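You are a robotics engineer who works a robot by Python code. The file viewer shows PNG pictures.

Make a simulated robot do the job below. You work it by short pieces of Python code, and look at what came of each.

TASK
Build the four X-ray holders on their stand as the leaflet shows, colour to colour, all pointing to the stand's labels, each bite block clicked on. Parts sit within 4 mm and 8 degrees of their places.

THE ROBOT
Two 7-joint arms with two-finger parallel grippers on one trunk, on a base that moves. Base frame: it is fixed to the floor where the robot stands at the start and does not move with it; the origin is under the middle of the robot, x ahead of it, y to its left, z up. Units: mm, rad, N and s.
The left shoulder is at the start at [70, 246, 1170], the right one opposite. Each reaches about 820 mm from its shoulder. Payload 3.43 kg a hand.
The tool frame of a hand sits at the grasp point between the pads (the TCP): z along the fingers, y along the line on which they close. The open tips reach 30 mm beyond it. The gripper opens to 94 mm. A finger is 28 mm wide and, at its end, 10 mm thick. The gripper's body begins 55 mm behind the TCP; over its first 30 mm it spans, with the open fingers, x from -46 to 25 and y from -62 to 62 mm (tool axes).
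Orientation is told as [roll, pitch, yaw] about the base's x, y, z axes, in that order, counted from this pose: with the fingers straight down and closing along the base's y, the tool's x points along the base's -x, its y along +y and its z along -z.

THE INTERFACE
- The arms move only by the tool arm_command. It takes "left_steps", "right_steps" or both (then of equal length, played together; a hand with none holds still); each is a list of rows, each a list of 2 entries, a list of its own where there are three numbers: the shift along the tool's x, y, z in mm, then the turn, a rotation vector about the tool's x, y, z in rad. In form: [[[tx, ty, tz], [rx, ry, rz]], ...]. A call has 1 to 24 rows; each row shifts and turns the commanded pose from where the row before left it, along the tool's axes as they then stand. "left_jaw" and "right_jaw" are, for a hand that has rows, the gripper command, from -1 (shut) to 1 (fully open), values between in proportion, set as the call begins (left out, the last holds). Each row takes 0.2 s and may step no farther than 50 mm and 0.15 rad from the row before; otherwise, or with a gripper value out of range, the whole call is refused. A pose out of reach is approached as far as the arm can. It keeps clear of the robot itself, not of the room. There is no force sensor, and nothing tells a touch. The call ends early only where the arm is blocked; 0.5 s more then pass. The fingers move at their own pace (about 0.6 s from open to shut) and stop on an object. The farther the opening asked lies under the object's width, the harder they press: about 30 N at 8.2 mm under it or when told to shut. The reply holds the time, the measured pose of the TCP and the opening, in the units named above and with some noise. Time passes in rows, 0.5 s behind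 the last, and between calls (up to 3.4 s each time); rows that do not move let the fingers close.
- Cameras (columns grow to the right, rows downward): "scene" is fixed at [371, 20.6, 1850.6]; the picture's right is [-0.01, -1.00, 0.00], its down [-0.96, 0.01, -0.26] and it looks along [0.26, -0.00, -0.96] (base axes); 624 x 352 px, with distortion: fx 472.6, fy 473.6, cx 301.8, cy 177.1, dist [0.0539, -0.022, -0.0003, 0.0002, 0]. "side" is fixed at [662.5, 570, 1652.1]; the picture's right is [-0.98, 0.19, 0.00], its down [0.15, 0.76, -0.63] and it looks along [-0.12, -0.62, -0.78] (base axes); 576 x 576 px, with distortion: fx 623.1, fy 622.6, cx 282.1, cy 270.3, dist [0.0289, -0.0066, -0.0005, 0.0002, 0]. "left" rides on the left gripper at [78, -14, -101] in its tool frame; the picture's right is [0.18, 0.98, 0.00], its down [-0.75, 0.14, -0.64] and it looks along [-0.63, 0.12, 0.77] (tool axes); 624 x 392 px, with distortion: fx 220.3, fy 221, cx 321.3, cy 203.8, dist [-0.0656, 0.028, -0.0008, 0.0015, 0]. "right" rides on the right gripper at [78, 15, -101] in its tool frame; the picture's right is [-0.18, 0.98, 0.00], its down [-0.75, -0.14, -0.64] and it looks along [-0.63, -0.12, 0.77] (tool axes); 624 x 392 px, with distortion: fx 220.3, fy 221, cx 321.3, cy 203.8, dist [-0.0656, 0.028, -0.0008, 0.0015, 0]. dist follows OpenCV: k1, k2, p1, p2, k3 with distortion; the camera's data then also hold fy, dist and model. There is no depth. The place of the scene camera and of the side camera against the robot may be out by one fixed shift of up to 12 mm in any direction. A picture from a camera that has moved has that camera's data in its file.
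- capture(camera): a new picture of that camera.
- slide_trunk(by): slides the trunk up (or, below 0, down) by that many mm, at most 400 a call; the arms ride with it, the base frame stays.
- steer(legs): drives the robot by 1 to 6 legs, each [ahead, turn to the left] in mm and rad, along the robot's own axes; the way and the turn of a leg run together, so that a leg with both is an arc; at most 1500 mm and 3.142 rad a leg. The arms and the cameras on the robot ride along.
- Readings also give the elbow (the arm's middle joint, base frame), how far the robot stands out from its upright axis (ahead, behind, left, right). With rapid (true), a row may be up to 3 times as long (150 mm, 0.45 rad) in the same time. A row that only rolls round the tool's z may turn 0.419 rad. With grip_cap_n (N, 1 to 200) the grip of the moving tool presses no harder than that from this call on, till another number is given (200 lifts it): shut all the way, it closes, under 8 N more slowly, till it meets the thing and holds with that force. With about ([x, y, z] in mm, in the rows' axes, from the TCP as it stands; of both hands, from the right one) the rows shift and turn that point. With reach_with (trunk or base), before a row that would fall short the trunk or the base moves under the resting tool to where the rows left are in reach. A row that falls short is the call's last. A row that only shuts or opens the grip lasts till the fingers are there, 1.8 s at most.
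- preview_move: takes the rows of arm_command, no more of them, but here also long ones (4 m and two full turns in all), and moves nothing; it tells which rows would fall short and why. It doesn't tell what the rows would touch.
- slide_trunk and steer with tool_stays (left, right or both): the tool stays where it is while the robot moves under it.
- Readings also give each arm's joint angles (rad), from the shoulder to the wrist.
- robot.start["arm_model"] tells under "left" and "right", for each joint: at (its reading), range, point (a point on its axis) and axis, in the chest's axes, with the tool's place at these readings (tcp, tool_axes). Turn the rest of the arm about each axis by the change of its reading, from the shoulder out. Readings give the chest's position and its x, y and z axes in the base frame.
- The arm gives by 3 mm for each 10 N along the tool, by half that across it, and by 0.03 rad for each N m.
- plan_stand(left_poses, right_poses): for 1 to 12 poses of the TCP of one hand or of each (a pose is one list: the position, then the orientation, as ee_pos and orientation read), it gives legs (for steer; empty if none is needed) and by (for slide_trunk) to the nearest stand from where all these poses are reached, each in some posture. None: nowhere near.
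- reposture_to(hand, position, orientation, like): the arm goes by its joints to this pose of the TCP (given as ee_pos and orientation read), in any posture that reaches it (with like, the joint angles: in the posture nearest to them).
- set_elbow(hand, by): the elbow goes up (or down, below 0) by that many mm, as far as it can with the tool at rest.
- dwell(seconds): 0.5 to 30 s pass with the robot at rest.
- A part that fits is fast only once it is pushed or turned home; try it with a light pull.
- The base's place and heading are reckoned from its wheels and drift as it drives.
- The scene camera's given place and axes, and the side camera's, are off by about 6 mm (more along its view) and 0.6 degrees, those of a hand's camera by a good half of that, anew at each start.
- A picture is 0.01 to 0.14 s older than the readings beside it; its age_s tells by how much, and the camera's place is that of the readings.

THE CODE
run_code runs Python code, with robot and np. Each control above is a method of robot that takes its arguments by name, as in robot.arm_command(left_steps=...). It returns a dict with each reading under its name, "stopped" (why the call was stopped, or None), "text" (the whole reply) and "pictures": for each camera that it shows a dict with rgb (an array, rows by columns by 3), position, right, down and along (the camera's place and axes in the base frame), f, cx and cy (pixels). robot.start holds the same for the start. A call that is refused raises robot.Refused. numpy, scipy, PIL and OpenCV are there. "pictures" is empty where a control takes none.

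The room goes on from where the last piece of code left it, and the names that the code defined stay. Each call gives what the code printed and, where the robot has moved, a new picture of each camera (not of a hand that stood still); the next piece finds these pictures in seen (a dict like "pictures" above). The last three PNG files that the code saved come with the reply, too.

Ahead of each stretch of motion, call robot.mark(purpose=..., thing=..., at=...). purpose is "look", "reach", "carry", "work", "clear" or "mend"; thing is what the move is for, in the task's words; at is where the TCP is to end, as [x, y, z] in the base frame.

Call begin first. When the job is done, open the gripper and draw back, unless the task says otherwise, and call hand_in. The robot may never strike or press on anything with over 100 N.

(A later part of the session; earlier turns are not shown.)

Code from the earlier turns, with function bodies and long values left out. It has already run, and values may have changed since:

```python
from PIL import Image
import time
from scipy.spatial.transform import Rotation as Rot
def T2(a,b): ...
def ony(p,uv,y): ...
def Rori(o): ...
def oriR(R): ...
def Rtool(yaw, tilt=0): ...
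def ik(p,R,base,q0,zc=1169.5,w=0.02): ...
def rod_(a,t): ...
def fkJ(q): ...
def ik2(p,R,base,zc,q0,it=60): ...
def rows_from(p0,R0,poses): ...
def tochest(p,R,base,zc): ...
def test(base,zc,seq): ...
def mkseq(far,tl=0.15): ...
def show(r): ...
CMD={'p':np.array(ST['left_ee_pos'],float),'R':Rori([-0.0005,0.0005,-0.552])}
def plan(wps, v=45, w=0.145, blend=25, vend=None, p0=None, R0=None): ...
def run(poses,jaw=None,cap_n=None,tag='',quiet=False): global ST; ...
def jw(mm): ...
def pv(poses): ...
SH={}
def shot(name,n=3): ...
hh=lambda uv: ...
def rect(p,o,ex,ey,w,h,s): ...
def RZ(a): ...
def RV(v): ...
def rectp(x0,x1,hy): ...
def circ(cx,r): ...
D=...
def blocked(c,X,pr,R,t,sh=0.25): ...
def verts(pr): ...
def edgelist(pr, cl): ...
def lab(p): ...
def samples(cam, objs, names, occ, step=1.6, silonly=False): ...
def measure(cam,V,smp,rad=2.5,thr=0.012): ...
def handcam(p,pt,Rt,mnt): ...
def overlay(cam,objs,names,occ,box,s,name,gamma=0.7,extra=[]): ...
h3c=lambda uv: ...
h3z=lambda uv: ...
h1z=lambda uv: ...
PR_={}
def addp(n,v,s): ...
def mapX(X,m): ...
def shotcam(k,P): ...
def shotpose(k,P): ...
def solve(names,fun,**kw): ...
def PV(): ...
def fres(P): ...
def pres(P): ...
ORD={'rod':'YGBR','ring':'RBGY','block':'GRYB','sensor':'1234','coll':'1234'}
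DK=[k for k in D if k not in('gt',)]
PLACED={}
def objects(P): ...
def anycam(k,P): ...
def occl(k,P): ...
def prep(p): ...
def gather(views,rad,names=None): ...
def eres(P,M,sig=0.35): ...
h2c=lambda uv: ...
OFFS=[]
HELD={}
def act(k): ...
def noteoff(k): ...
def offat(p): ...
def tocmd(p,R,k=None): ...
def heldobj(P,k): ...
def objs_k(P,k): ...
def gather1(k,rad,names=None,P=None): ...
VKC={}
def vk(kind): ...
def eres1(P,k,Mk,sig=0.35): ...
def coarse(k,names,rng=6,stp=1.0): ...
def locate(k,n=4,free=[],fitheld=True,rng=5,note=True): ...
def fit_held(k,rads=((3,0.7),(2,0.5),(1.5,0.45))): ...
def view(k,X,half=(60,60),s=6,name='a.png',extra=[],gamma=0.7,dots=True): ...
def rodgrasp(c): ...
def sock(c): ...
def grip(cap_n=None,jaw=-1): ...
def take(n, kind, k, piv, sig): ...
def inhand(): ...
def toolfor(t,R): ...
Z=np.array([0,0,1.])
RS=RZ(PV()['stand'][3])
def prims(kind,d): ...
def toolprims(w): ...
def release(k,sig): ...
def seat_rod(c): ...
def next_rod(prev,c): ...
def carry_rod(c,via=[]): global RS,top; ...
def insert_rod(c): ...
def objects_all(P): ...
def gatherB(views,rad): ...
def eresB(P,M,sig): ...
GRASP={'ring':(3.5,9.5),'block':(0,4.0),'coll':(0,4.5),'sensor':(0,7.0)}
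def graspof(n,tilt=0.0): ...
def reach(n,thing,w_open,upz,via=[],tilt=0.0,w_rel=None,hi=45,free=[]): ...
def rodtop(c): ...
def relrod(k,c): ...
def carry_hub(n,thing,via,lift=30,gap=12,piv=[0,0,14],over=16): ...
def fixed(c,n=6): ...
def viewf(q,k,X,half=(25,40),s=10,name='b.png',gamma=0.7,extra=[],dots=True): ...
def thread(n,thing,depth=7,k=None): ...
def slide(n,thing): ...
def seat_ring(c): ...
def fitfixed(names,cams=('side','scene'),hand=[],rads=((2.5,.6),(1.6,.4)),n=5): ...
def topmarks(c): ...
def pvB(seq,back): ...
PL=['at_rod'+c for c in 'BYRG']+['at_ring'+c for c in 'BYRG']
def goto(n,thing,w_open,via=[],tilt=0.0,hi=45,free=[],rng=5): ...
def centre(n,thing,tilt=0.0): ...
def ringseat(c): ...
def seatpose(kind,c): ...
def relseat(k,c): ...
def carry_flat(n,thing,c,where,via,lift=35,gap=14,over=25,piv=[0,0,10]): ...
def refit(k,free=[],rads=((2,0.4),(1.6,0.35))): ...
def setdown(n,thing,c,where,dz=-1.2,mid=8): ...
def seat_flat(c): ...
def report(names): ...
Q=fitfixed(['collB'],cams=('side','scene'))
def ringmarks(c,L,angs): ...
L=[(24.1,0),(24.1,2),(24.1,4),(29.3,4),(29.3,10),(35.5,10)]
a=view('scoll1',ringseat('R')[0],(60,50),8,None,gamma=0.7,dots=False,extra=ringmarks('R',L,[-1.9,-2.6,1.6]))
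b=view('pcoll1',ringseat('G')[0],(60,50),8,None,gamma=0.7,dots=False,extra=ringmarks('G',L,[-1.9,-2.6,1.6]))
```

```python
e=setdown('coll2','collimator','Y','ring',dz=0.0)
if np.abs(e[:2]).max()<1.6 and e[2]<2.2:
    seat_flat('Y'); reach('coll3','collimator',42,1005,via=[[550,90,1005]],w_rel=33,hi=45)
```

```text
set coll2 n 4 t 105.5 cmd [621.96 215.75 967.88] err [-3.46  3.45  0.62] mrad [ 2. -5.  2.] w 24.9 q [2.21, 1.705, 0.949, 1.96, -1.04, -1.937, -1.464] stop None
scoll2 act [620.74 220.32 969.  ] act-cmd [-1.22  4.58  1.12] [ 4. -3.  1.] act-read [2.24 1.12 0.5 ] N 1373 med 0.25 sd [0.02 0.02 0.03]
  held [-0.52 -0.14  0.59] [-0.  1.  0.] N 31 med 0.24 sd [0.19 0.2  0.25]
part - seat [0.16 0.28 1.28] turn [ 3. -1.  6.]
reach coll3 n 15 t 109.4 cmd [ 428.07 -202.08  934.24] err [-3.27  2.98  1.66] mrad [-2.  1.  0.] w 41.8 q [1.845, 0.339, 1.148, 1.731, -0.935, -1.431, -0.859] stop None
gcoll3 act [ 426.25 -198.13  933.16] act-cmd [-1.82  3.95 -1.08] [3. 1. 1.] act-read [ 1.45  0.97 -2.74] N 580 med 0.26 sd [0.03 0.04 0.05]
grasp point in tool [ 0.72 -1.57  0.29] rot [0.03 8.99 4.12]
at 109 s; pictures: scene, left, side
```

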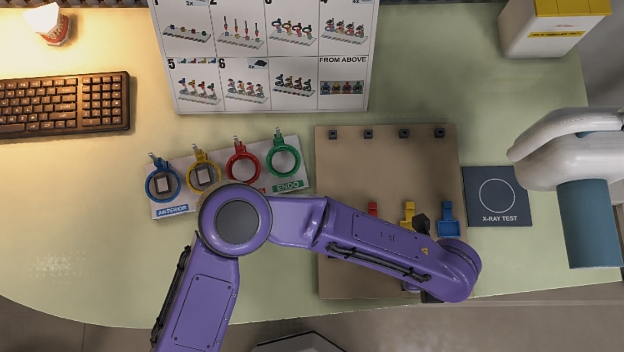

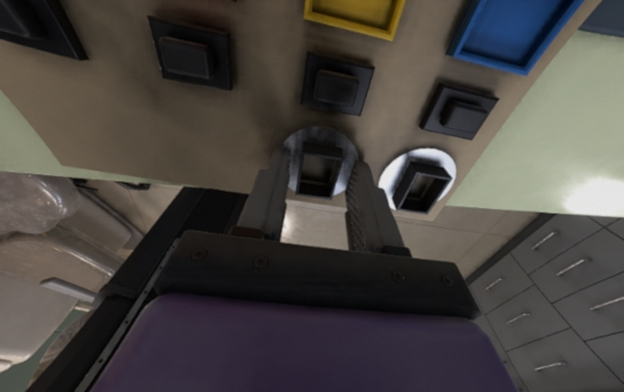

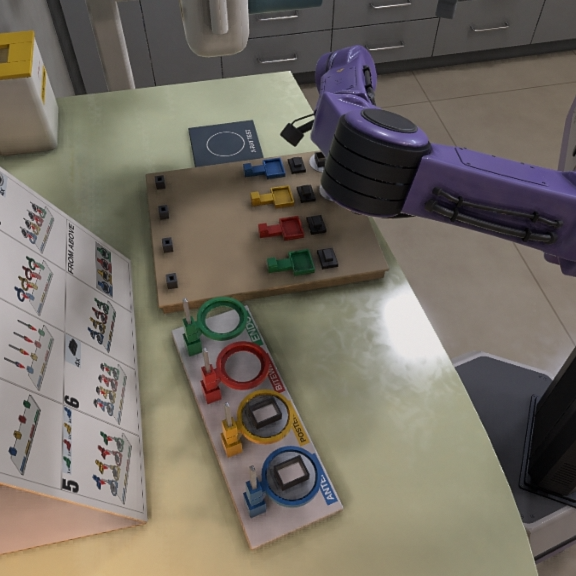

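```python
carry_flat('coll3','collimator','R','ring',via=[],lift=55,over=35)
e=relseat('pcoll3','R')
if np.abs(e[:2]).max()<4:
    e=setdown('coll3','collimator','R','ring',dz=0.0)
    if np.abs(e[:2]).max()<1.6 and e[2]<2.2:
        seat_flat('R'); reach('coll4','collimator',42,1005,via=[[560,20,1005]],w_rel=33,hi=40)
```

```text
grip n 1 t 110.2 cmd [ 428.07 -202.08  934.24] err [-2.87  3.08  1.76] mrad [-4.  1.  0.] w 24.9 q [1.847, 0.339, 1.148, 1.731, -0.935, -1.429, -0.859] stop None
held at [ 1.05  0.   37.29] pitch -9.0
hover coll3 n 14 t 113.5 cmd [636.6  136.7  981.64] err [-2.3   3.5  -0.34] mrad [ 1. -1.  2.] w 24.8 q [2.122, 1.421, 0.976, 1.876, -0.974, -1.778, -1.405] stop None
pcoll3 act [635.81 141.37 981.37] act-cmd [-0.79  4.67 -0.27] [ 1. -1.  1.] act-read [1.51 1.17 0.07] N 1358 med 0.31 sd [0.02 0.02 0.02]
  held [0.18 0.08 0.78] [-0.  2. -1.] N 46 med 0.35 sd [0.17 0.12 0.23]
part - seat [ 1.41  0.37 14.31] turn [  5.  -5. -11.]
part - seat [ 1.41  0.37 14.31] turn [  5.  -5. -11.]
set coll3 n 4 t 114.4 cmd [635.88 136.   967.32] err [-1.78  3.    0.98] mrad [ 1. -1. -2.] w 24.8 q [2.101, 1.417, 0.962, 1.871, -0.998, -1.73, -1.422] stop None
scoll3 act [635.7  140.59 968.51] act-cmd [-0.18  4.59  1.19] [-0. -1. -2.] act-read [1.6  1.59 0.21] N 1238 med 0.32 sd [0.02 0.02 0.02]
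  held [-0.74  0.02  0.61] [-0.  2. -1.] N 30 med 0.22 sd [0.21 0.22 0.26]
part - seat [-0.23  0.01  1.63] turn [-4.  9. -4.]
reach coll4 n 15 t 118.5 cmd [ 430.16 -275.91  933.98] err [-3.76  2.91 -0.18] mrad [0. 5. 3.] w 42.1 q [1.785, 0.098, 1.173, 1.393, -0.85, -1.477, -0.942] stop None
gcoll4 act [ 428.88 -271.75  931.9 ] act-cmd [-1.28  4.16 -2.08] [6. 8. 0.] act-read [ 2.48  1.25 -1.9 ] N 373 med 0.21 sd [0.05 0.05 0.13]
grasp point in tool [-0.72 -0.36 -0.96] rot [-2.44  6.82  3.26]
at 119 s; pictures: scene, left, side, a.png
```

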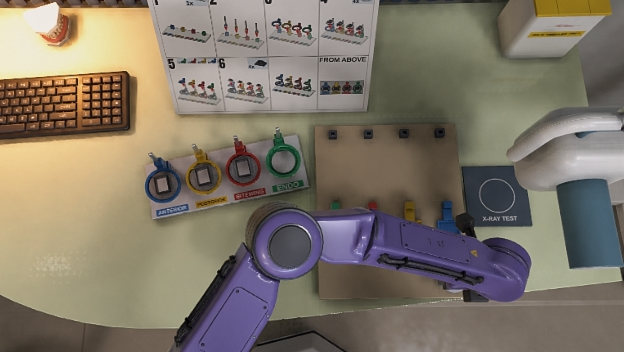

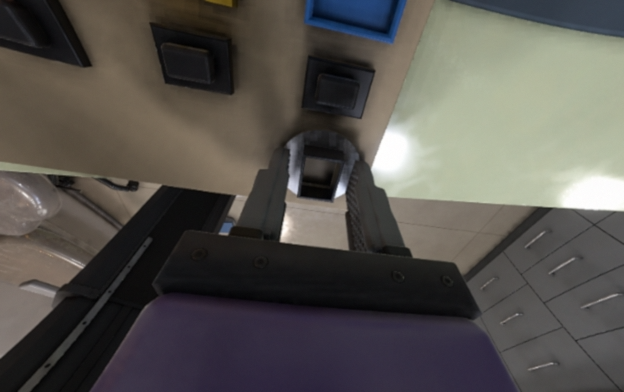

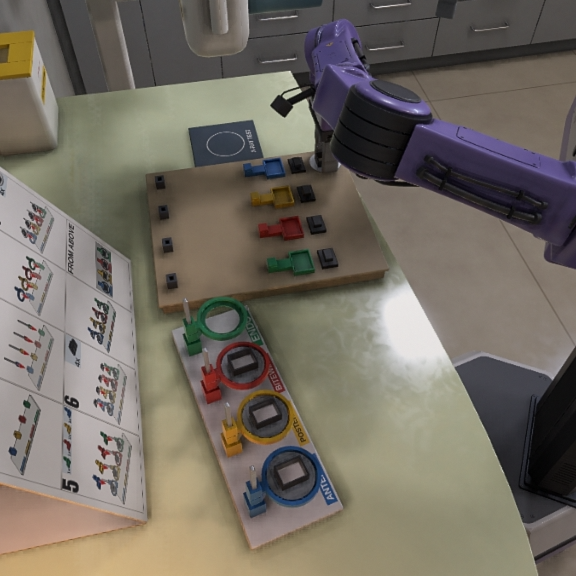

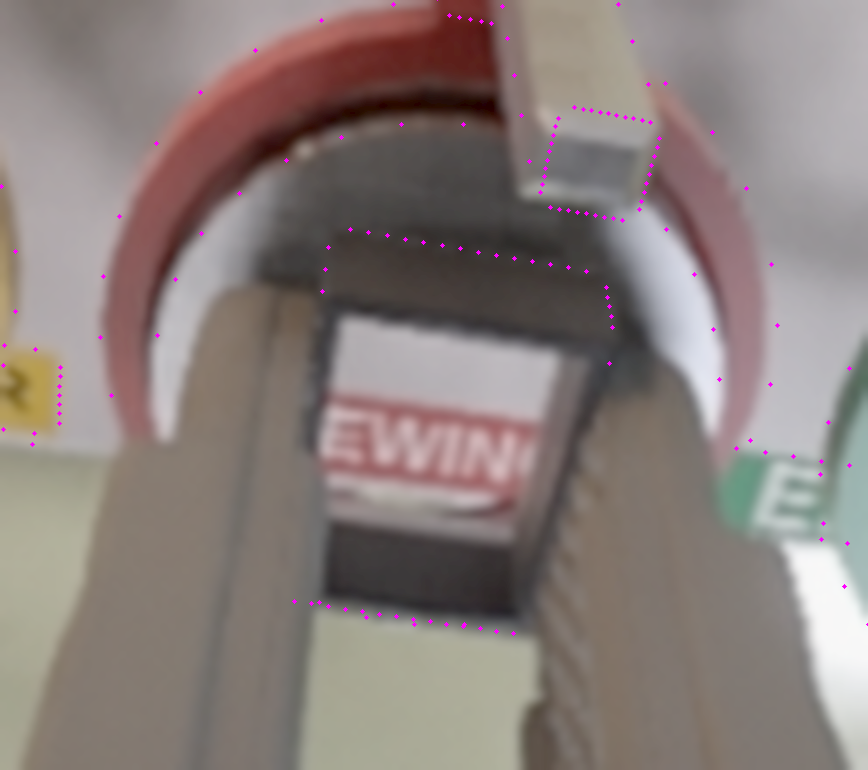

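```python
carry_flat('coll4','collimator','G','ring',via=[[490,-170,1000]],lift=45,over=35)
e=relseat('pcoll4','G')
if np.abs(e[:2]).max()<4:
    e=setdown('coll4','collimator','G','ring',dz=0.3)
view('gcoll2',objects(PV())['blockR'][2]+[-60,0,5],(200,60),3.8,'b.png',gamma=0.6);
```

```text
grip n 1 t 119.1 cmd [ 430.16 -275.91  933.98] err [-3.36  2.91 -0.08] mrad [-2.  5.  3.] w 24.8 q [1.785, 0.098, 1.173, 1.393, -0.852, -1.477, -0.942] stop None
held at [-0.47  0.   36.04] pitch -6.8
hover coll4 n 14 t 122.4 cmd [654.93  56.88 980.82] err [-2.73  4.32 -1.02] mrad [3. 4. 1.] w 24.8 q [2.023, 1.129, 1.016, 1.709, -0.909, -1.66, -1.372] stop None
pcoll4 act [654.18  61.36 980.39] act-cmd [-0.75  4.47 -0.42] [3. 2. 0.] act-read [1.98 0.16 0.59] N 1005 med 0.32 sd [0.03 0.03 0.03]
  held [-0.19 -0.    0.53] [-0. -1. -2.] N 43 med 0.24 sd [0.15 0.12 0.22]
part - seat [ 0.37 -0.17 14.49] turn [  7.   4. -12.]
part - seat [ 0.37 -0.17 14.49] turn [  7.   4. -12.]
set coll4 n 4 t 123.5 cmd [654.8   56.93 966.62] err [-1.7   2.87  1.08] mrad [-1. -4. -5.] w 24.8 q [2.004, 1.138, 1.007, 1.724, -0.955, -1.607, -1.377] stop None
scoll4 act [653.59  61.52 967.14] act-cmd [-1.21  4.59  0.52] [-1.  0. -4.] act-read [ 0.49  1.72 -0.56] N 876 med 0.36 sd [0.02 0.02 0.03]
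  held [-0.86  0.16  0.58] [0. 1. 1.] N 26 med 0.15 sd [0.2  0.19 0.25]
part - seat [-1.21  0.39  1.6 ] turn [-3.  7. -6.]
at 123 s; pictures: scene, left, side, a.png, b.png
```

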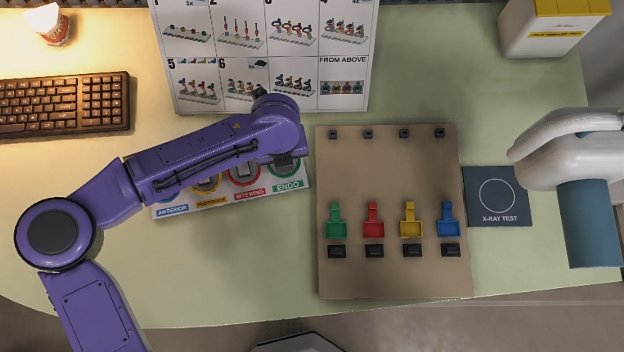

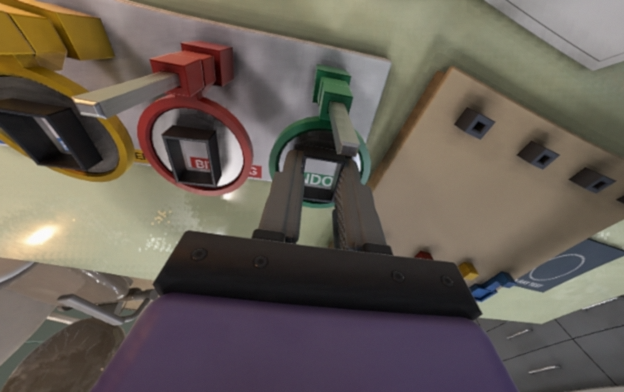

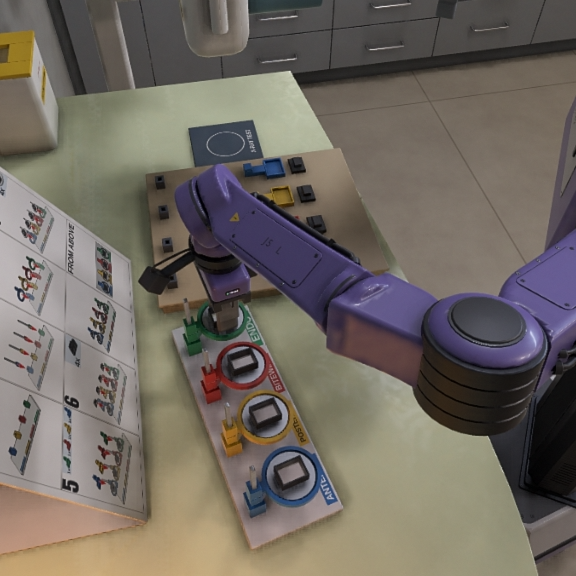

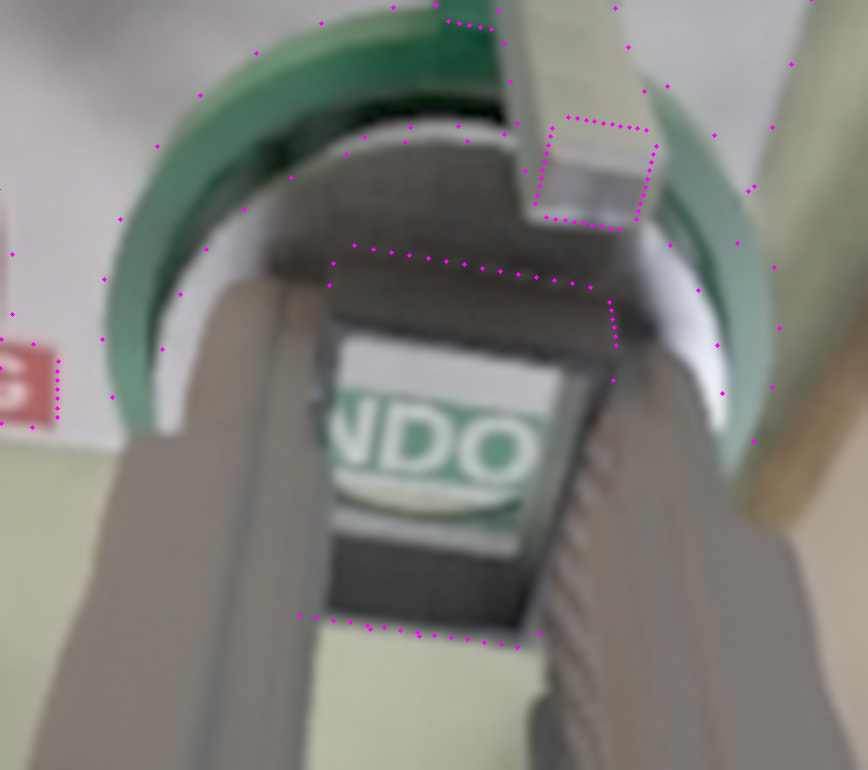

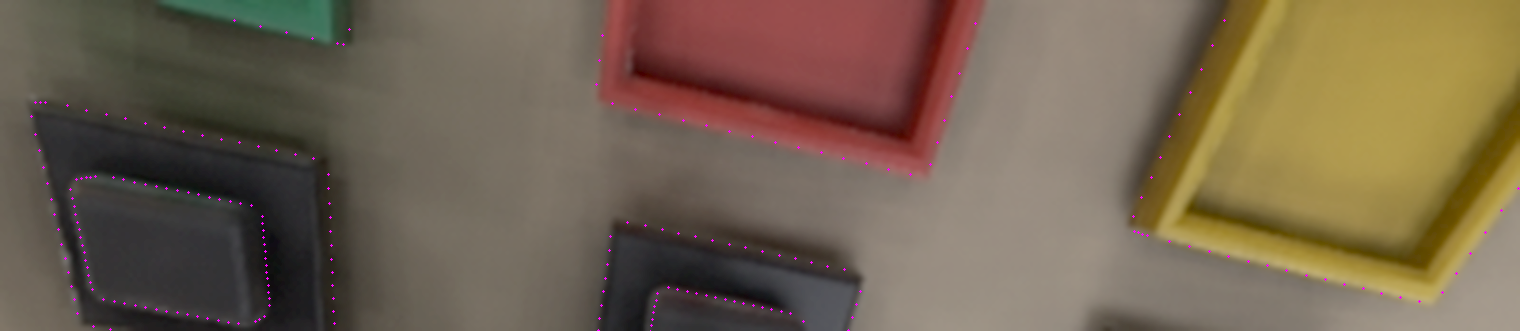

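```python
addp('trot',[0,0],[.01,.01]); addp('shiftB',[0,0,0],[3,3,.005])
_objects=objects
def objects(P):
    O=_objects(P); Rt=RV([P['trot'][0],P['trot'][1],0]); t0=P['tray'][:3]
    for n,(kind,R,t) in O.items():
        if n!='stand' and n not in PLACED: O[n]=(kind,Rt@R,t0+Rt@(t-t0))
    return O
ORDER=['gY','gG','gB','gR','gringR','gringB','gringG','gringY','gcoll1','gcoll2','gcoll3','gcoll4']
def absent(k):
    if k not in ORDER: return set()
    return set(('rod'+x[1:] if len(x)==2 else x[1:]) for x in ORDER[:ORDER.index(k)])
def gatherT(views,rad):
    P=PV(); D.update(zip(DK,P['dims'])); O=objects_all(P); M={}
    for k in views:
        Ok={n:o for n,o in O.items() if n[0]!='@' and n not in absent(k)}
        names=[n for n in Ok if not n.startswith('rod') and not(n=='stand' and k.startswith(('gring','gcoll')))]
        c=anycam(k,P); sm=samples(c,Ok,names,occl(k,P),step=2.2)
        M[k]={n:measure(c,verts(prims(O[n][0],D))@O[n][1].T+O[n][2],s,rad) for n,s in sm.items()}
    return M
_o3=prims
def prims(kind,d):
    if kind=='ring':
        c=d['gw']/2
        L=[(rectp(-c,c,c),0,d['gh'],'tbv',1),(circ(-d['gc'],d['gR']),0.5,7.5,'o',0),(circ(-d['gc'],d['gr']),0,2.5,'i',0),(rectp(-13,-c,5),0,7,'',1)]
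        for k in range(12):
            a0,a1=k*np.pi/6,(k+1)*np.pi/6; u,v=np.array([np.cos(a0),np.sin(a0)]),np.array([np.cos(a1),np.sin(a1)]); L.append((np.array([u*30.5,u*34,v*34,v*30.5])+[-d['gc'],0],1,7.2,'',1))
        return L
    if kind=='rod':
        c=d['cw']/2; w=3.15
        return [(rectp(-w,w,w),0,d['rl']-1.0,'v',1),(rectp(-2.35,2.35,2.35),d['rl']-1,d['rl']+0.6,'t',0),(rectp(-c,c,c),d['c0'],d['c1'],'tbv',1),(np.array([[-19,-1],[-c,-c],[-c,c],[-19,1.]]),d['c0']+2,d['c1'],'',1)]
    return _o3(kind,d)
VKC.clear()
vs=['scene','side','left','h1','h2','h3','gY','gringR','gringG','gcoll1','gcoll2','gcoll3','gcoll4']
for k in vs[6:]:
    PR_['d_'+k][1][:]=[1.7,.6,-.3,0,0,0]; PR_['d_'+k][2][:]=[1.5,1.5,1.0,.003,.003,.003]
for k in ['coll','sensor','block']:
    for c in ORD[k]: PR_[k+c][2][:]=[.7,.7,.01]
nm=['c_scene','c_side','c_left']+['d_'+k for k in vs[3:]]+['tray','trot','dims']+[k+c for k in ['coll','sensor','block'] for c in ORD[k]]
_bk={n:[a.copy() for a in v] for n,v in PR_.items()}
t=time.time()
for rad,sg in ((2.5,0.6),(1.6,0.5)):
    M=gatherT(vs,rad); SD=solve(nm,lambda P:eresB(P,M,sg),n=4); print(time.time()-t,np.median(np.abs(eresB(PV(),M,1))))
P=PV(); D.update(zip(DK,P['dims'])); VKC.clear()
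print({k:round(float(v),1) for k,v in D.items()})
for n in nm:
    if n not in('dims','trot'): print(n,P[n][:3],(P[n][3:]*1000).round(1))
print(P['trot']*1000,SD['trot']*1000)
```

```text
25.585443019866943 0.1956507732945956
51.13630747795105 0.17822672612141213
{'sp': 80.9, 'sa': 19.7, 'sb': 21.7, 'sh': 27.7, 'px0': -96.5, 'px1': 21.1, 'pl': 164.7, 'lx0': -94.7, 'lx1': -80.9, 'lw': 32.7, 'tl': 177.9, 'tw': 149.3, 'rw': 6.0, 'rl': 117.0, 'cw': 15.0, 'c0': 30.0, 'c1': 45.0, 'hw': 15.0, 'hh': 18.9, 'gw': 14.4, 'gh': 20.2, 'gc': 46.2, 'gR': 35.3, 'gr': 24.2, 'gt': 10.0, 'bx': 13.5, 'by': 16.3, 'bh': 17.0, 'bt0': -63.2, 'bt1': -30.3, 'btw': 21.5, 'bth': 8.4, 'bah': 8.9, 'sx': 25.4, 'sy': 35.8, 'sz': 5.1, 'kx': 13.5, 'ky': 22.0, 'kz': 13.0, 'dR': 28.3, 'dt': 1.4, 'qx': 33.4, 'qy': 26.1, 'qz': 14.5}
c_scene [-2.95  3.03 -2.35] [-1.4 -5.2 -2.7]
c_side [ 0.02  1.08 -4.56] [-4.4 -2.6 -1.8]
c_left [-0.1   1.4  -0.89] [-0.6 -4.4 -1.7]
d_h1 [-1.02  3.32  0.25] [-3.8 -0.1  0.8]
d_h2 [-0.54  1.71  0.69] [-2.2 -2.9 -1.3]
d_h3 [ 1.73 -1.07  0.37] [0.7 4.6 1.4]
d_gY [1.53 0.15 0.16] [2.8 0.1 0.5]
d_gringR [ 2.52 -0.43  1.28] [ 1.8  1.5 -1.9]
d_gringG [1.75 1.32 0.57] [-4.8 -3.   4.4]
d_gcoll1 [ 1.88  1.67 -1.01] [ 2.1 -3.9  2.4]
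d_gcoll2 [ 1.45  0.01 -1.49] [ 2.5 -1.   1.8]
d_gcoll3 [ 1.7   0.91 -1.57] [4.9 2.1 1.9]
d_gcoll4 [ 2.87  1.25 -0.28] [0.  2.4 1. ]
tray [ 568.53 -155.95  896.49] [20.6]
coll1 [-142.08  112.31   -0.  ] []
coll2 [-142.23   37.17   -0.01] []
coll3 [-142.34  -37.89   -0.01] []
coll4 [-142.46 -112.89   -0.01] []
sensor1 [-89.23 112.21  -0.  ] []
sensor2 [-89.39  37.18  -0.  ] []
sensor3 [-89.49 -37.76  -0.  ] []
sensor4 [ -89.58 -112.63   -0.  ] []
blockG [ -0.54 112.21   0.  ] []
blockR [-0.63 37.23 -0.  ] []
blockY [ -0.82 -38.    -0.  ] []
blockB [  -0.93 -112.57   -0.  ] []
[-0.74  3.78] [0.61 0.86]
at 123 s; pictures: none, as the robot has not moved
```

```python
i_=DK.index
for k,v in dict(rl=115.,c0=30.4,c1=46.4,cw=15.1).items(): PR_['dims'][0][i_(k)]=v
PR_['dims'][1]=PR_['dims'][0].copy(); PR_['dims'][2][:]=1e-3
for k in ['rl','c0','c1','cw','gh','gR','gr','gc','gw','dR','dt','qz','qx','qy']: PR_['dims'][2][i_(k)]=0.6
seat_flat('G')
for c in 'BYRG':
    PR_['at_ring'+c][2]=np.array([.5,.5,.8,.03,.015,.015]); PR_['at_rod'+c][2]=np.array([.25,.25,.15,.015,.01,.01])
def gatherS(views,rad):
    P=PV(); D.update(zip(DK,P['dims'])); O=objects_all(P); M={}
    for k in views:
        ncol=0 if k in('B0','A_end') else int(k[-1])-1
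        Ok={n:o for n,o in O.items() if n in('stand','tray') or n[:4]=='hold' or n[:4] in('@rod','@rin') or (n[:5]=='@coll' and 'BYRG'.index(n[-1])<ncol)}
        oc=occl(k,P)
        if 'coll' in k: p,R=shotpose(k,P); oc=oc+[([(circ(0,30),35,40,'',1),(rectp(-18,18,14),22,36,'',1)],R,p)]
        c=anycam(k,P); sm=samples(c,Ok,list(Ok),oc,step=2.0)
        M[k]={n:measure(c,verts(prims(O[n][0],D))@O[n][1].T+O[n][2],s,rad) for n,s in sm.items()}
    return M
vs=['B0','A_end','pcoll1','pcoll2','pcoll3','pcoll4']
for k in vs: PR_['d_'+k][1][:]=[1.7,.8,-.3,0,0,0]; PR_['d_'+k][2][:]=[1.5,1.5,1.0,.003,.003,.003]
nm=['d_'+k for k in vs]+['dims']+PL+['at_coll'+c for c in 'BYR']
for rad,sg in ((3,0.6),(2,0.5),(1.6,0.45)):
    M=gatherS(vs,rad); SD=solve(nm,lambda P:eresB(P,M,sg),n=4); print(np.median(np.abs(eresB(PV(),M,1))))
P=PV(); D.update(zip(DK,P['dims'])); VKC.clear()
print({k:round(float(D[k]),1) for k in ['rl','c0','c1','cw','gh','gR','gr','gc','gw','dR','dt','qz','qx','qy']})
for n in nm:
    if n[:2]=='d_': print(n,P[n][:3],(P[n][3:]*1000).round(1))
    elif n!='dims': print(n,RS.T@(P[n][:3]-sock(n[-1])),((P[n][3:]-[P['stand'][3],0,0])*1000).round(1))
for c in 'BYRG': print(c,'top',RS.T@(rodtop(c)[0]-sock(c)))
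Image.fromarray(np.hstack([view('pcoll%d'%(i+1),rodtop(c)[0],(20,20),9,None) for i,c in enumerate('BYRG')])).save('a.png')
```

```text
0.22725642354803757
0.203783969927399
0.18928778234585442
{'rl': 114.6, 'c0': 30.0, 'c1': 46.1, 'cw': 15.8, 'gh': 20.4, 'gR': 35.2, 'gr': 24.2, 'gc': 46.9, 'gw': 14.3, 'dR': 28.5, 'dt': 1.2, 'qz': 15.1, 'qx': 33.5, 'qy': 25.8}
d_B0 [ 2.33  1.1  -2.11] [ 1.7  0.3 -1. ]
d_A_end [ 1.6   0.37 -1.02] [-2.2  2.8 -1.6]
d_pcoll1 [ 2.09  0.4  -0.98] [-0.3  3.3 -0.4]
d_pcoll2 [ 1.82  1.13 -0.31] [ 2.   3.7 -1.6]
d_pcoll3 [ 1.63  1.12 -0.22] [-1.4  2.1 -0.5]
d_pcoll4 [2.41 0.28 0.42] [-1.9  2.8  0.5]
at_rodB [-0.99  0.08 -0.81] [ 9.7 -1.  -3.2]
at_rodY [-1.2  -0.05 -0.78] [ 3.5 -3.3 -0. ]
at_rodR [-1.06  0.1  -0.57] [-18.2  -1.4  -2. ]
at_rodG [-1.11  0.4  -0.18] [-20.7   7.4   4.8]
at_ringB [-0.53  0.39 45.26] [  1.    5.3 -29.6]
at_ringY [-0.43 -0.09 45.45] [ -1.4   1.1 -33.8]
at_ringR [-0.32  0.19 46.07] [ -5.6   0.5 -34.7]
at_ringG [-0.39 -0.42 45.85] [  1.2  -0.8 -32. ]
at_collB [-47.2   -0.76  48.44] [ 24.7  -3.1 -39.1]
at_collY [-47.22  -1.51  48.61] [ 43.2 -13.2 -36.6]
at_collR [-47.32   0.49  47.32] [ -7.5  11.7 -80.6]
B top [ -1.33   0.26 113.77]
Y top [ -1.12   0.31 113.81]
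R top [ -1.25   0.31 114.02]
G top [ -0.75  -0.54 114.4 ]
at 123 s; pictures: a.png
```

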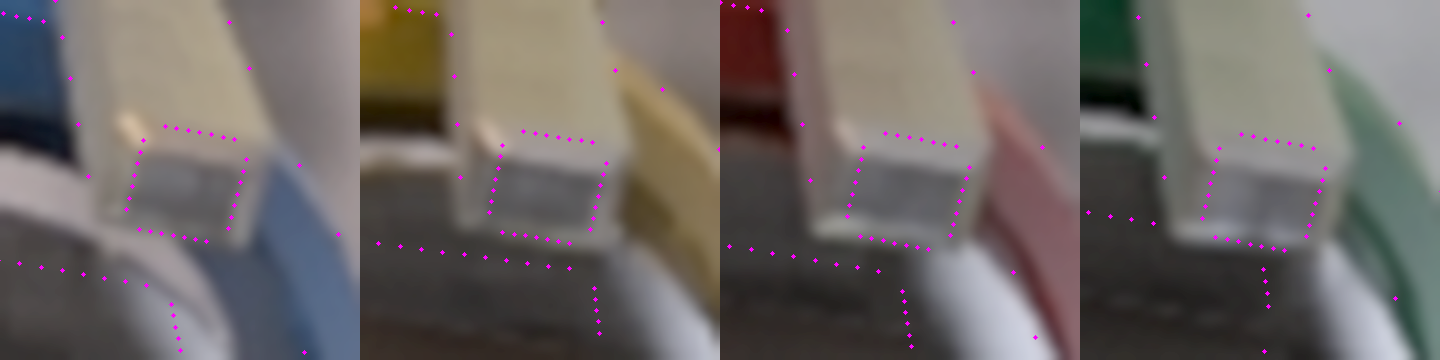

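```python
for n in PL+['at_coll'+c for c in 'BYR']:
    v=PR_[n]; v[1]=v[0].copy()
for c in 'BYRG':
    PR_['at_rod'+c][2]=np.array([.1,.1,.1,.01,.005,.003]); PR_['at_ring'+c][2]=np.array([.15,.15,.15,.01,.005,.005])
for k in ['coll','sensor','block']:
    for c in ORD[k]: v=PR_[k+c]; v[1]=v[0].copy(); v[2]=np.array([.3,.3,.01])
ks=[o[3] for o in OFFS]; OFFS.clear()
for k in dict.fromkeys(ks): noteoff(k)
GRASP['block']=(0,4.5)
reach('blockG','green bite block',30,1003,w_rel=33,hi=55)
view('gblockG',objects(PV())['blockG'][2]+[-15,0,8],(50,50),8,gamma=0.6);
```

```text
reach blockG n 8 t 126.2 cmd [566.72 -48.38 931.11] err [-3.12  2.28  0.29] mrad [1. 4. 3.] w 29.3 q [1.88, 0.873, 1.054, 1.827, -1.007, -1.494, -1.25] stop None
gblockG act [567.03 -44.32 930.49] act-cmd [ 0.31  4.06 -0.62] [ 3. 19.  3.] act-read [ 3.43  1.78 -0.91] N 678 med 0.25 sd [0.04 0.04 0.04]
grasp point in tool [-1.48 -0.69 -0.4 ] rot [-1.37 16.97  1.91]
at 126 s; pictures: scene, left, side, a.png
```

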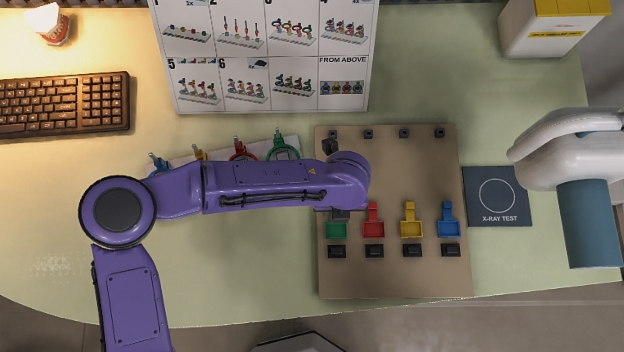

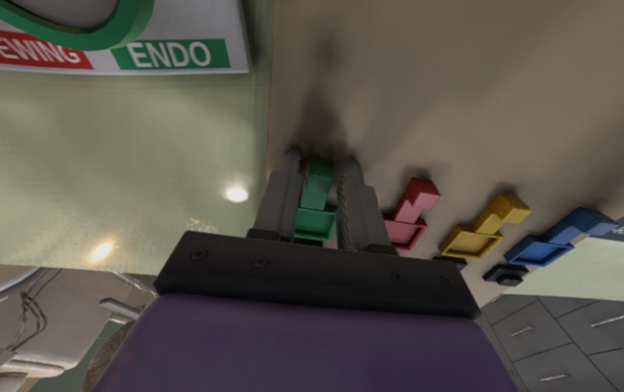

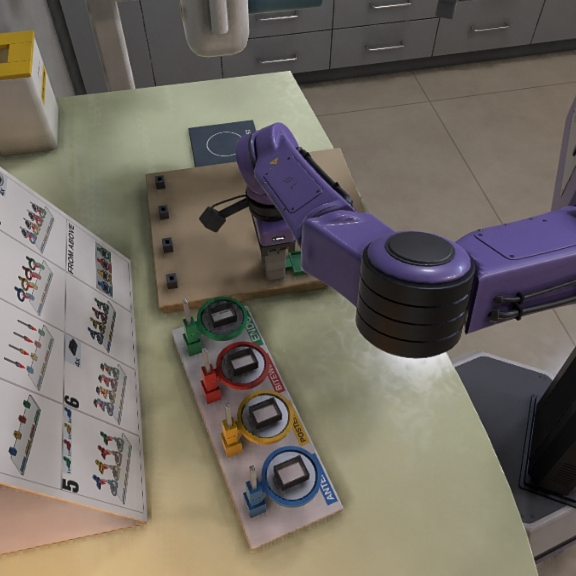

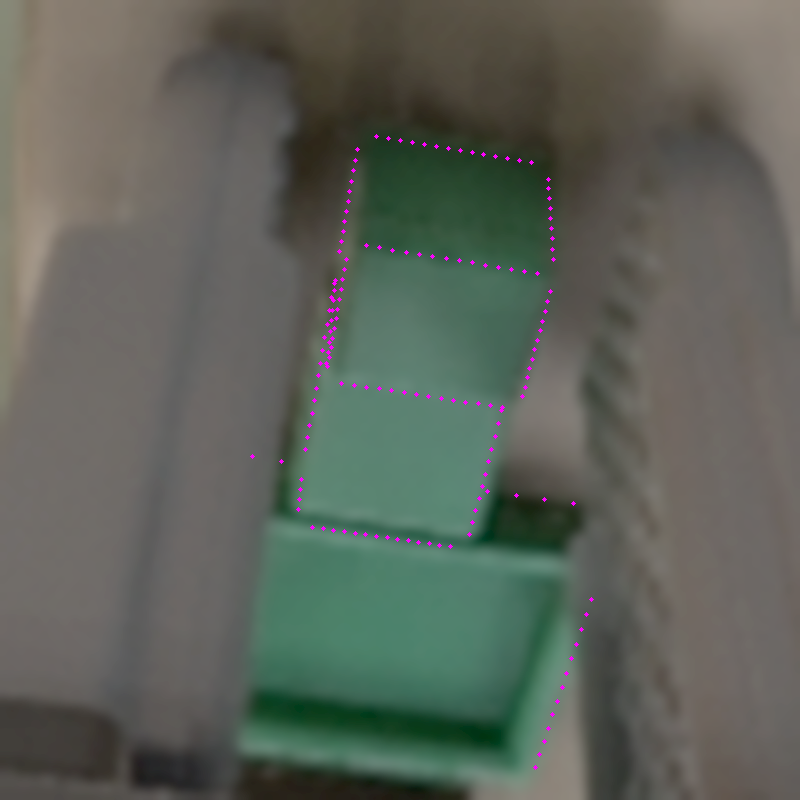

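```python
def tie(k,free=[]):
    v=PR_['d_'+k]; v[1][:]=[1.9,.8,-.6,0,.001,0]; v[2][:]=[.6,.6,.3,.0005,.0004,.0006]; v[0][3:]=v[1][3:]
    refit(k,free,rads=((2.5,.6),(2,.45),(1.6,.4))); print('act-read',v[0][:3],(PR_['d_'+k][0][3:]*1000).round(1),PR_['d_'+k][0][:3])
tie('gblockG',['blockG']); p,R=act('gblockG'); g,Rg=graspof('blockG'); print(R.T@(g-p))
view('gblockG',objects(PV())['blockG'][2]+[-15,0,8],(50,50),6,'b.png',gamma=0.6)
carry_hub('blockG','green bite block',via=[[640,10,1058]],lift=60,gap=13,piv=[0,0,10],over=14)
```

```text
[-0.21  3.97 -0.76]
act-read [ 2.91  1.68 -1.05] [0.3 1.6 0.6] [ 2.91  1.68 -1.05]
[-0.74 -0.67 -0.56]
grip n 1 t 126.7 cmd [566.72 -48.38 931.11] err [-1.82  1.28  0.39] mrad [1. 4. 3.] w 17.0 q [1.881, 0.873, 1.054, 1.827, -1.005, -1.496, -1.25] stop None
held at [-0.64  0.   33.94] pitch 0.2
hover blockG n 9 t 129.0 cmd [ 700.9    66.09 1044.95] err [-2.8   5.31 -0.05] mrad [-2. -3. -1.] w 17.0 q [2.072, 1.045, 1.07, 1.475, -0.742, -1.855, -1.428] stop None
pblockG act [ 700.38   72.15 1044.28] act-cmd [-0.52  6.06 -0.67] [-2.  1. -3.] act-read [ 2.28  0.75 -0.62] N 1153 med 0.21 sd [0.07 0.05 0.05]
  held [ 0.08 -0.38  0.  ] [0. 9. 5.] N 74 med 0.17 sd [0.2  0.1  0.29]
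hub bottom - rod top [ 0.18  0.77 12.91] turn vs rod [-10.  -1.  14.] rod lean [202.   6.   6.]
at 129 s; pictures: scene, left, side, b.png, a.png
```

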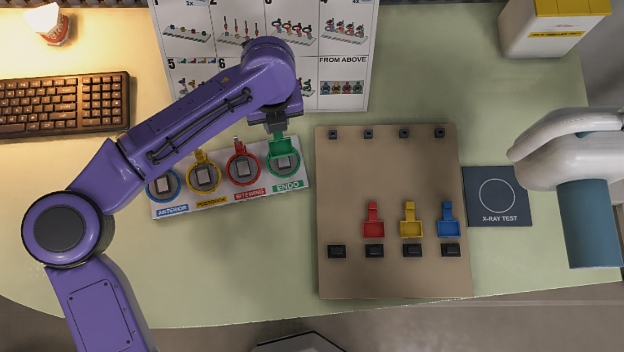

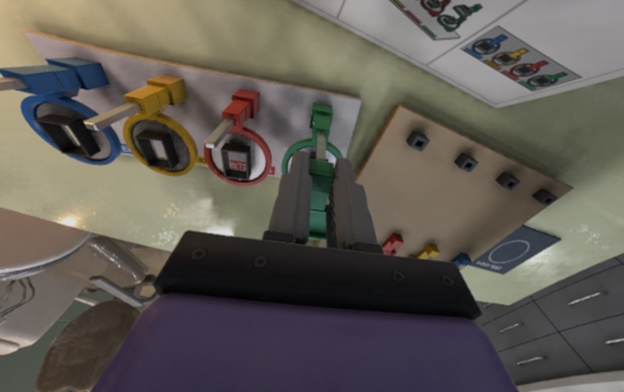

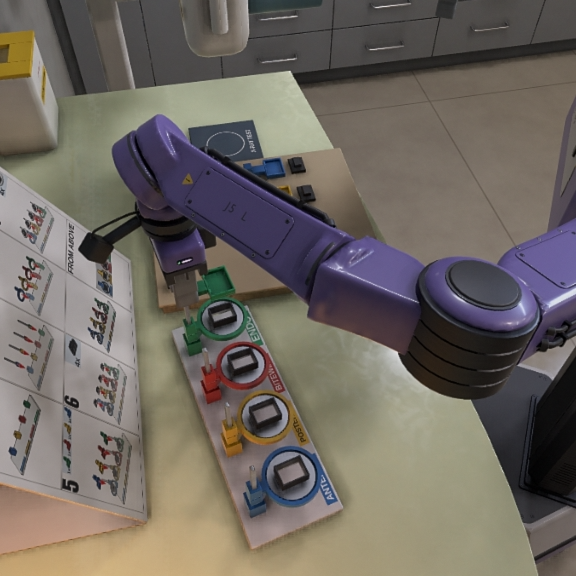

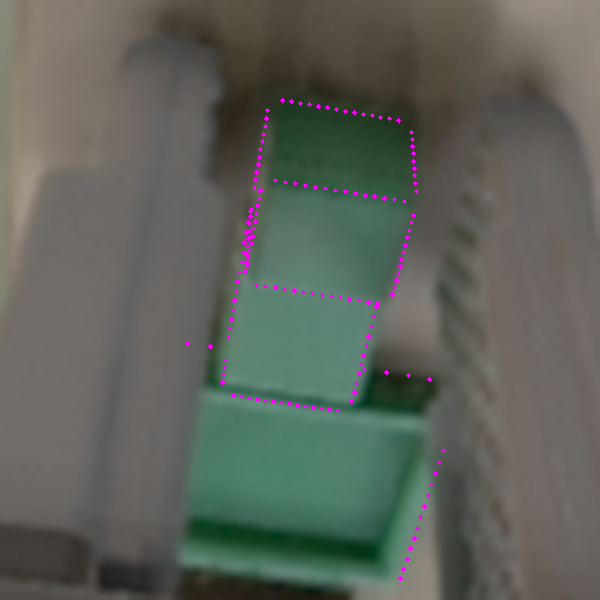

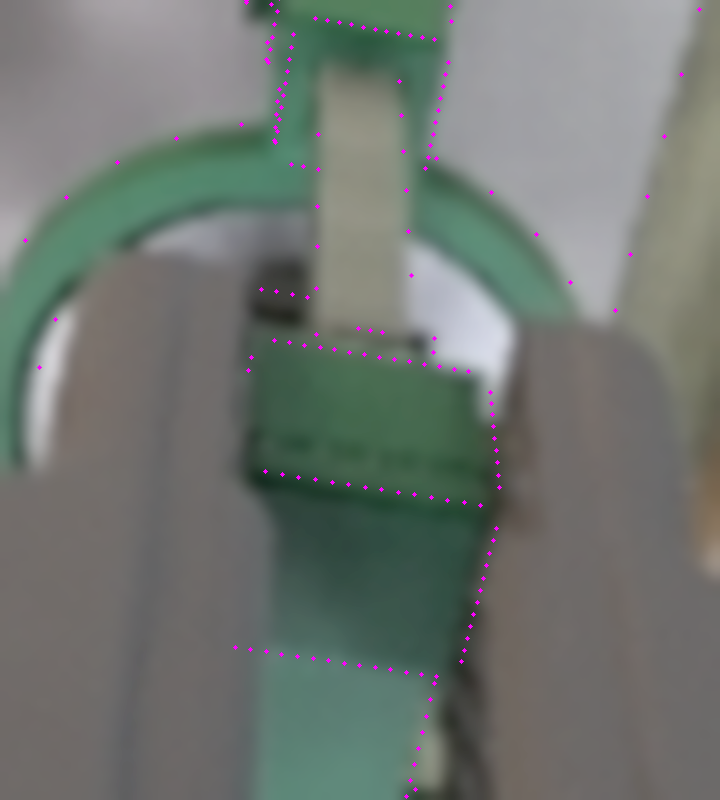

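```python
PR_['in_blockG'][0][4]*=0.5
e=thread('blockG','green bite block',depth=6)
view('tblockG',rodtop('G')[0],(36,40),8);
```

```text
thread blockG n 4 t 130.1 cmd [ 700.87   65.18 1026.05] err [-1.27  4.32 -1.75] mrad [ 5.  5. -2.] w 17.0 q [2.04, 1.037, 1.058, 1.471, -0.766, -1.812, -1.447] stop None
tblockG act [ 700.77   70.75 1025.02] act-cmd [-0.1   5.57 -1.03] [ 3.  8. -3.] act-read [1.17 1.25 0.72] N 1139 med 0.20 sd [0.06 0.04 0.04]
  held [ 0.18 -0.38  0.12] [-0.  7.  3.] N 73 med 0.15 sd [0.19 0.1  0.29]
hub bottom - rod top [ 0.12 -0.15 -6.22] turn vs rod [-2.  4. 13.] rod lean [200.   7.   7.]
at 130 s; pictures: scene, left, side, a.png
```

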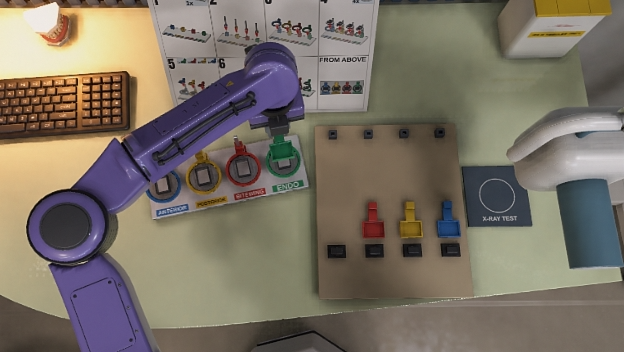

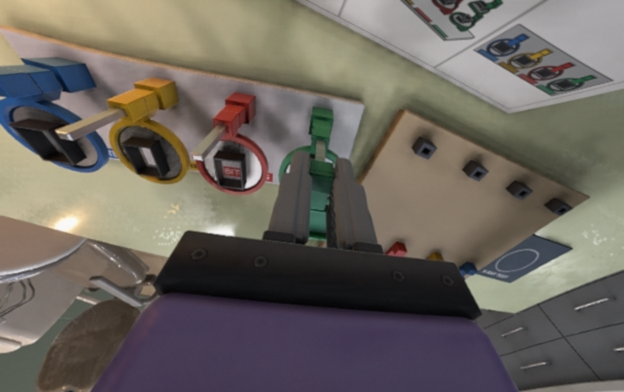

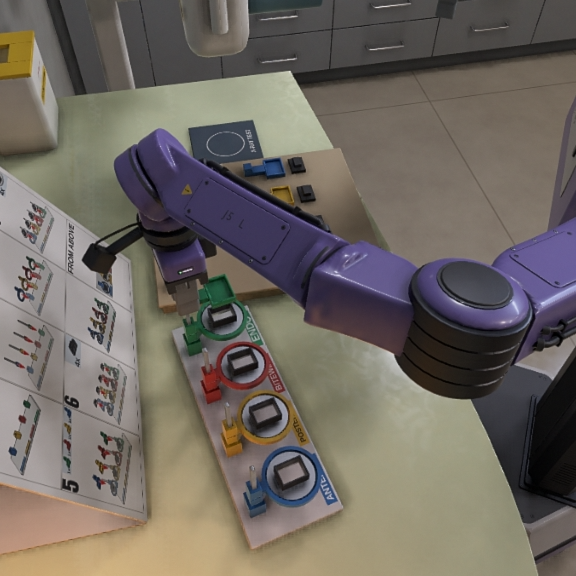

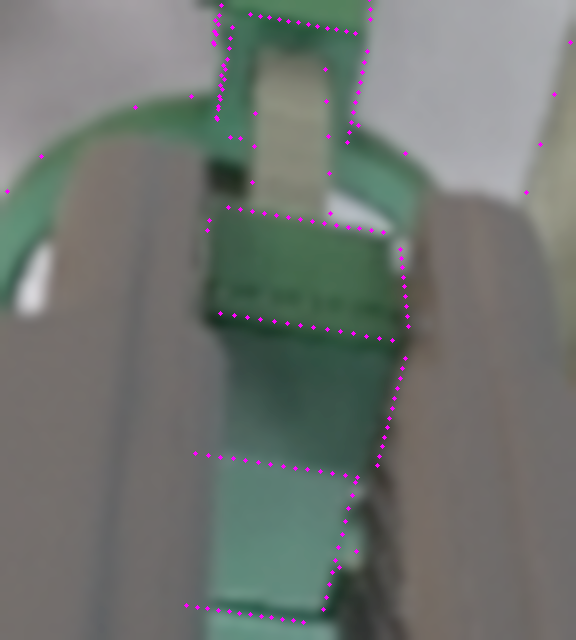

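```python
def press(n,thing,d,k):
    robot.mark(purpose='work',thing='click the '+thing+' on',at=(CMD['p']-Z*d).tolist())
    p0=CMD['p'].copy(); m_=max(1,int(np.ceil(d/3.6)))
    run([(p0-Z*d*(i+1)/m_,CMD['R']) for i in range(m_)],tag='press '+n)
    PR_['in_'+n][2][[0,2,4]]=[.5,2.0,.03]
    locate(k,free=['at_rod'+n[-1]],note=False); return relrod(k,n[-1])
e=press('blockG','green bite block',14,'cG')
view('cG',rodtop('G')[0],(36,40),8);
```

```text
press blockG n 4 t 131.2 cmd [ 700.87   65.18 1012.05] err [-3.27  3.82  7.35] mrad [ 5. -3. -3.] w 17.0 q [2.028, 1.035, 1.052, 1.473, -0.785, -1.787, -1.456] stop None
cG act [ 697.28   71.38 1014.35] act-cmd [-3.59  6.2   2.3 ] [ 6. -3. -3.] act-read [-0.32  2.38 -5.05] N 761 med 0.37 sd [0.08 0.06 0.07]
  held [ 0.16 -0.41  0.11] [-1.  9.  0.] N 75 med 0.15 sd [0.29 0.11 0.45]
hub bottom - rod top [ -2.95   0.43 -16.91] turn vs rod [ 5. -6. 20.] rod lean [190.   1.   6.]
at 131 s; pictures: scene, left, side, a.png
```

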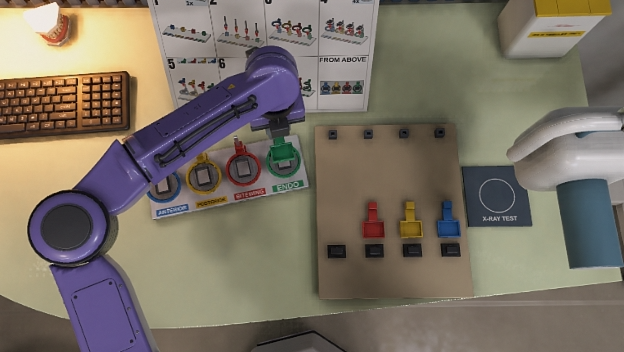

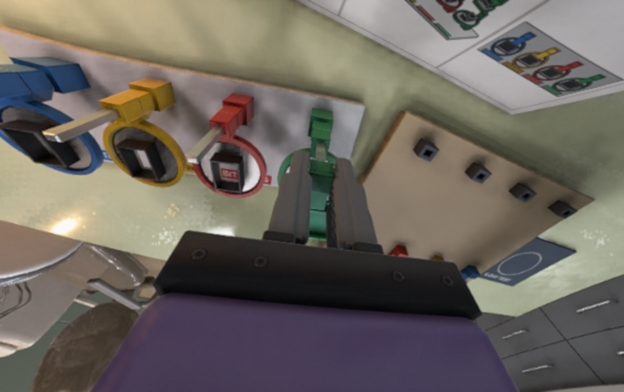

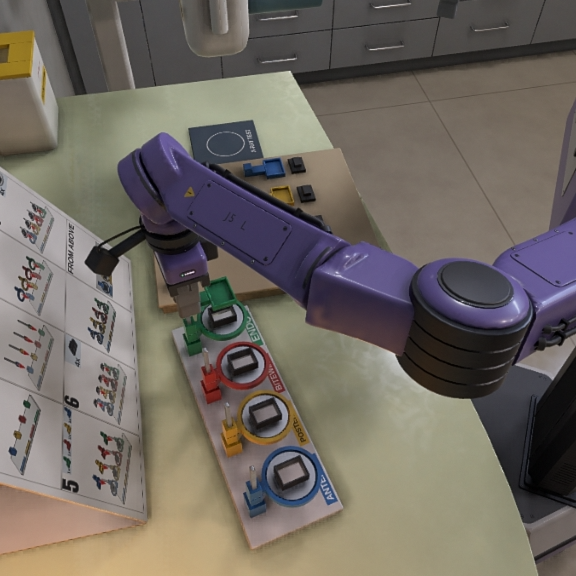

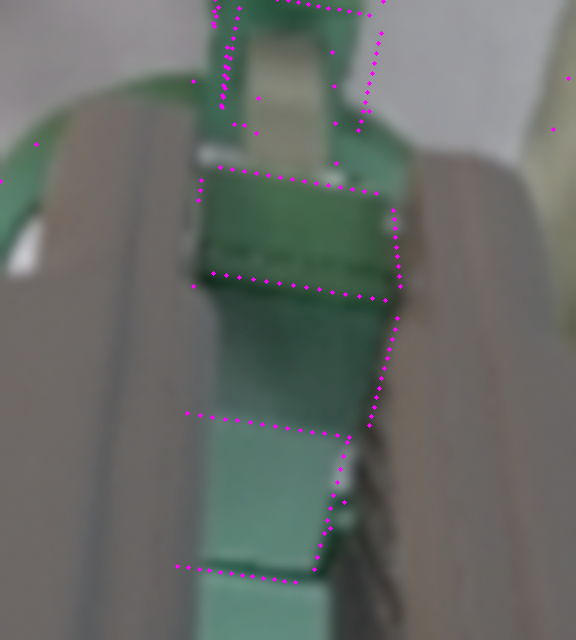

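```python
def locate(k,n=4,free=[],fitheld=True,rng=3,note=True,new=True):
    if new: p=shot(k,n); prep(p)
    p=SH[k]; pm,Rm=p['meas']; pc,Rc=p['cmd']
    addp('d_'+k,[1.9,.8,-.6,0,.001,0],[1.2,1.2,.8,.0015,.0012,.0015])
    st=[x for x in objects(PV())]
    PR_['d_'+k][0][:3]+=coarse(k,st,rng,0.75)
    for rad,sg in ((3,0.7),(2,0.45),(1.6,0.4)):
        Mk=gather1(k,rad,st); sd_=solve(['d_'+k]+(free if rad<3 else []),lambda P:eres1(P,k,Mk,sg),n=8)
    e=np.abs(eres1(PV(),k,Mk,1)); p_,R_=act(k)
    if note: noteoff(k)
    print(k,'act',p_,'act-cmd',p_-pc,(Rot.from_matrix(R_@Rc.T).as_rotvec()*1000).round(),'act-read',p_-pm,'N',len(e),'med %.2f'%np.median(e))
    if HELD and fitheld: fit_held(k)
PR_['at_rodG'][0]=PR_['at_rodG'][1].copy()
locate('cG',free=['at_rodG'],note=False,new=False); relrod('cG','G')
view('cG',rodtop('G')[0],(36,50),7);
```

```text
cG act [ 699.43   70.09 1019.12] act-cmd [-1.44  4.91  7.08] [ 5.  1. -3.] act-read [ 1.83  1.09 -0.28] N 1122 med 0.20
  held [ 0.19 -0.47  0.15] [-1.  9. -0.] N 76 med 0.15 sd [0.28 0.1  0.44]
hub bottom - rod top [ -0.95  -0.2  -12.09] turn vs rod [-7. -1. 11.] rod lean [200.  11.   7.]
at 131 s; pictures: a.png
```

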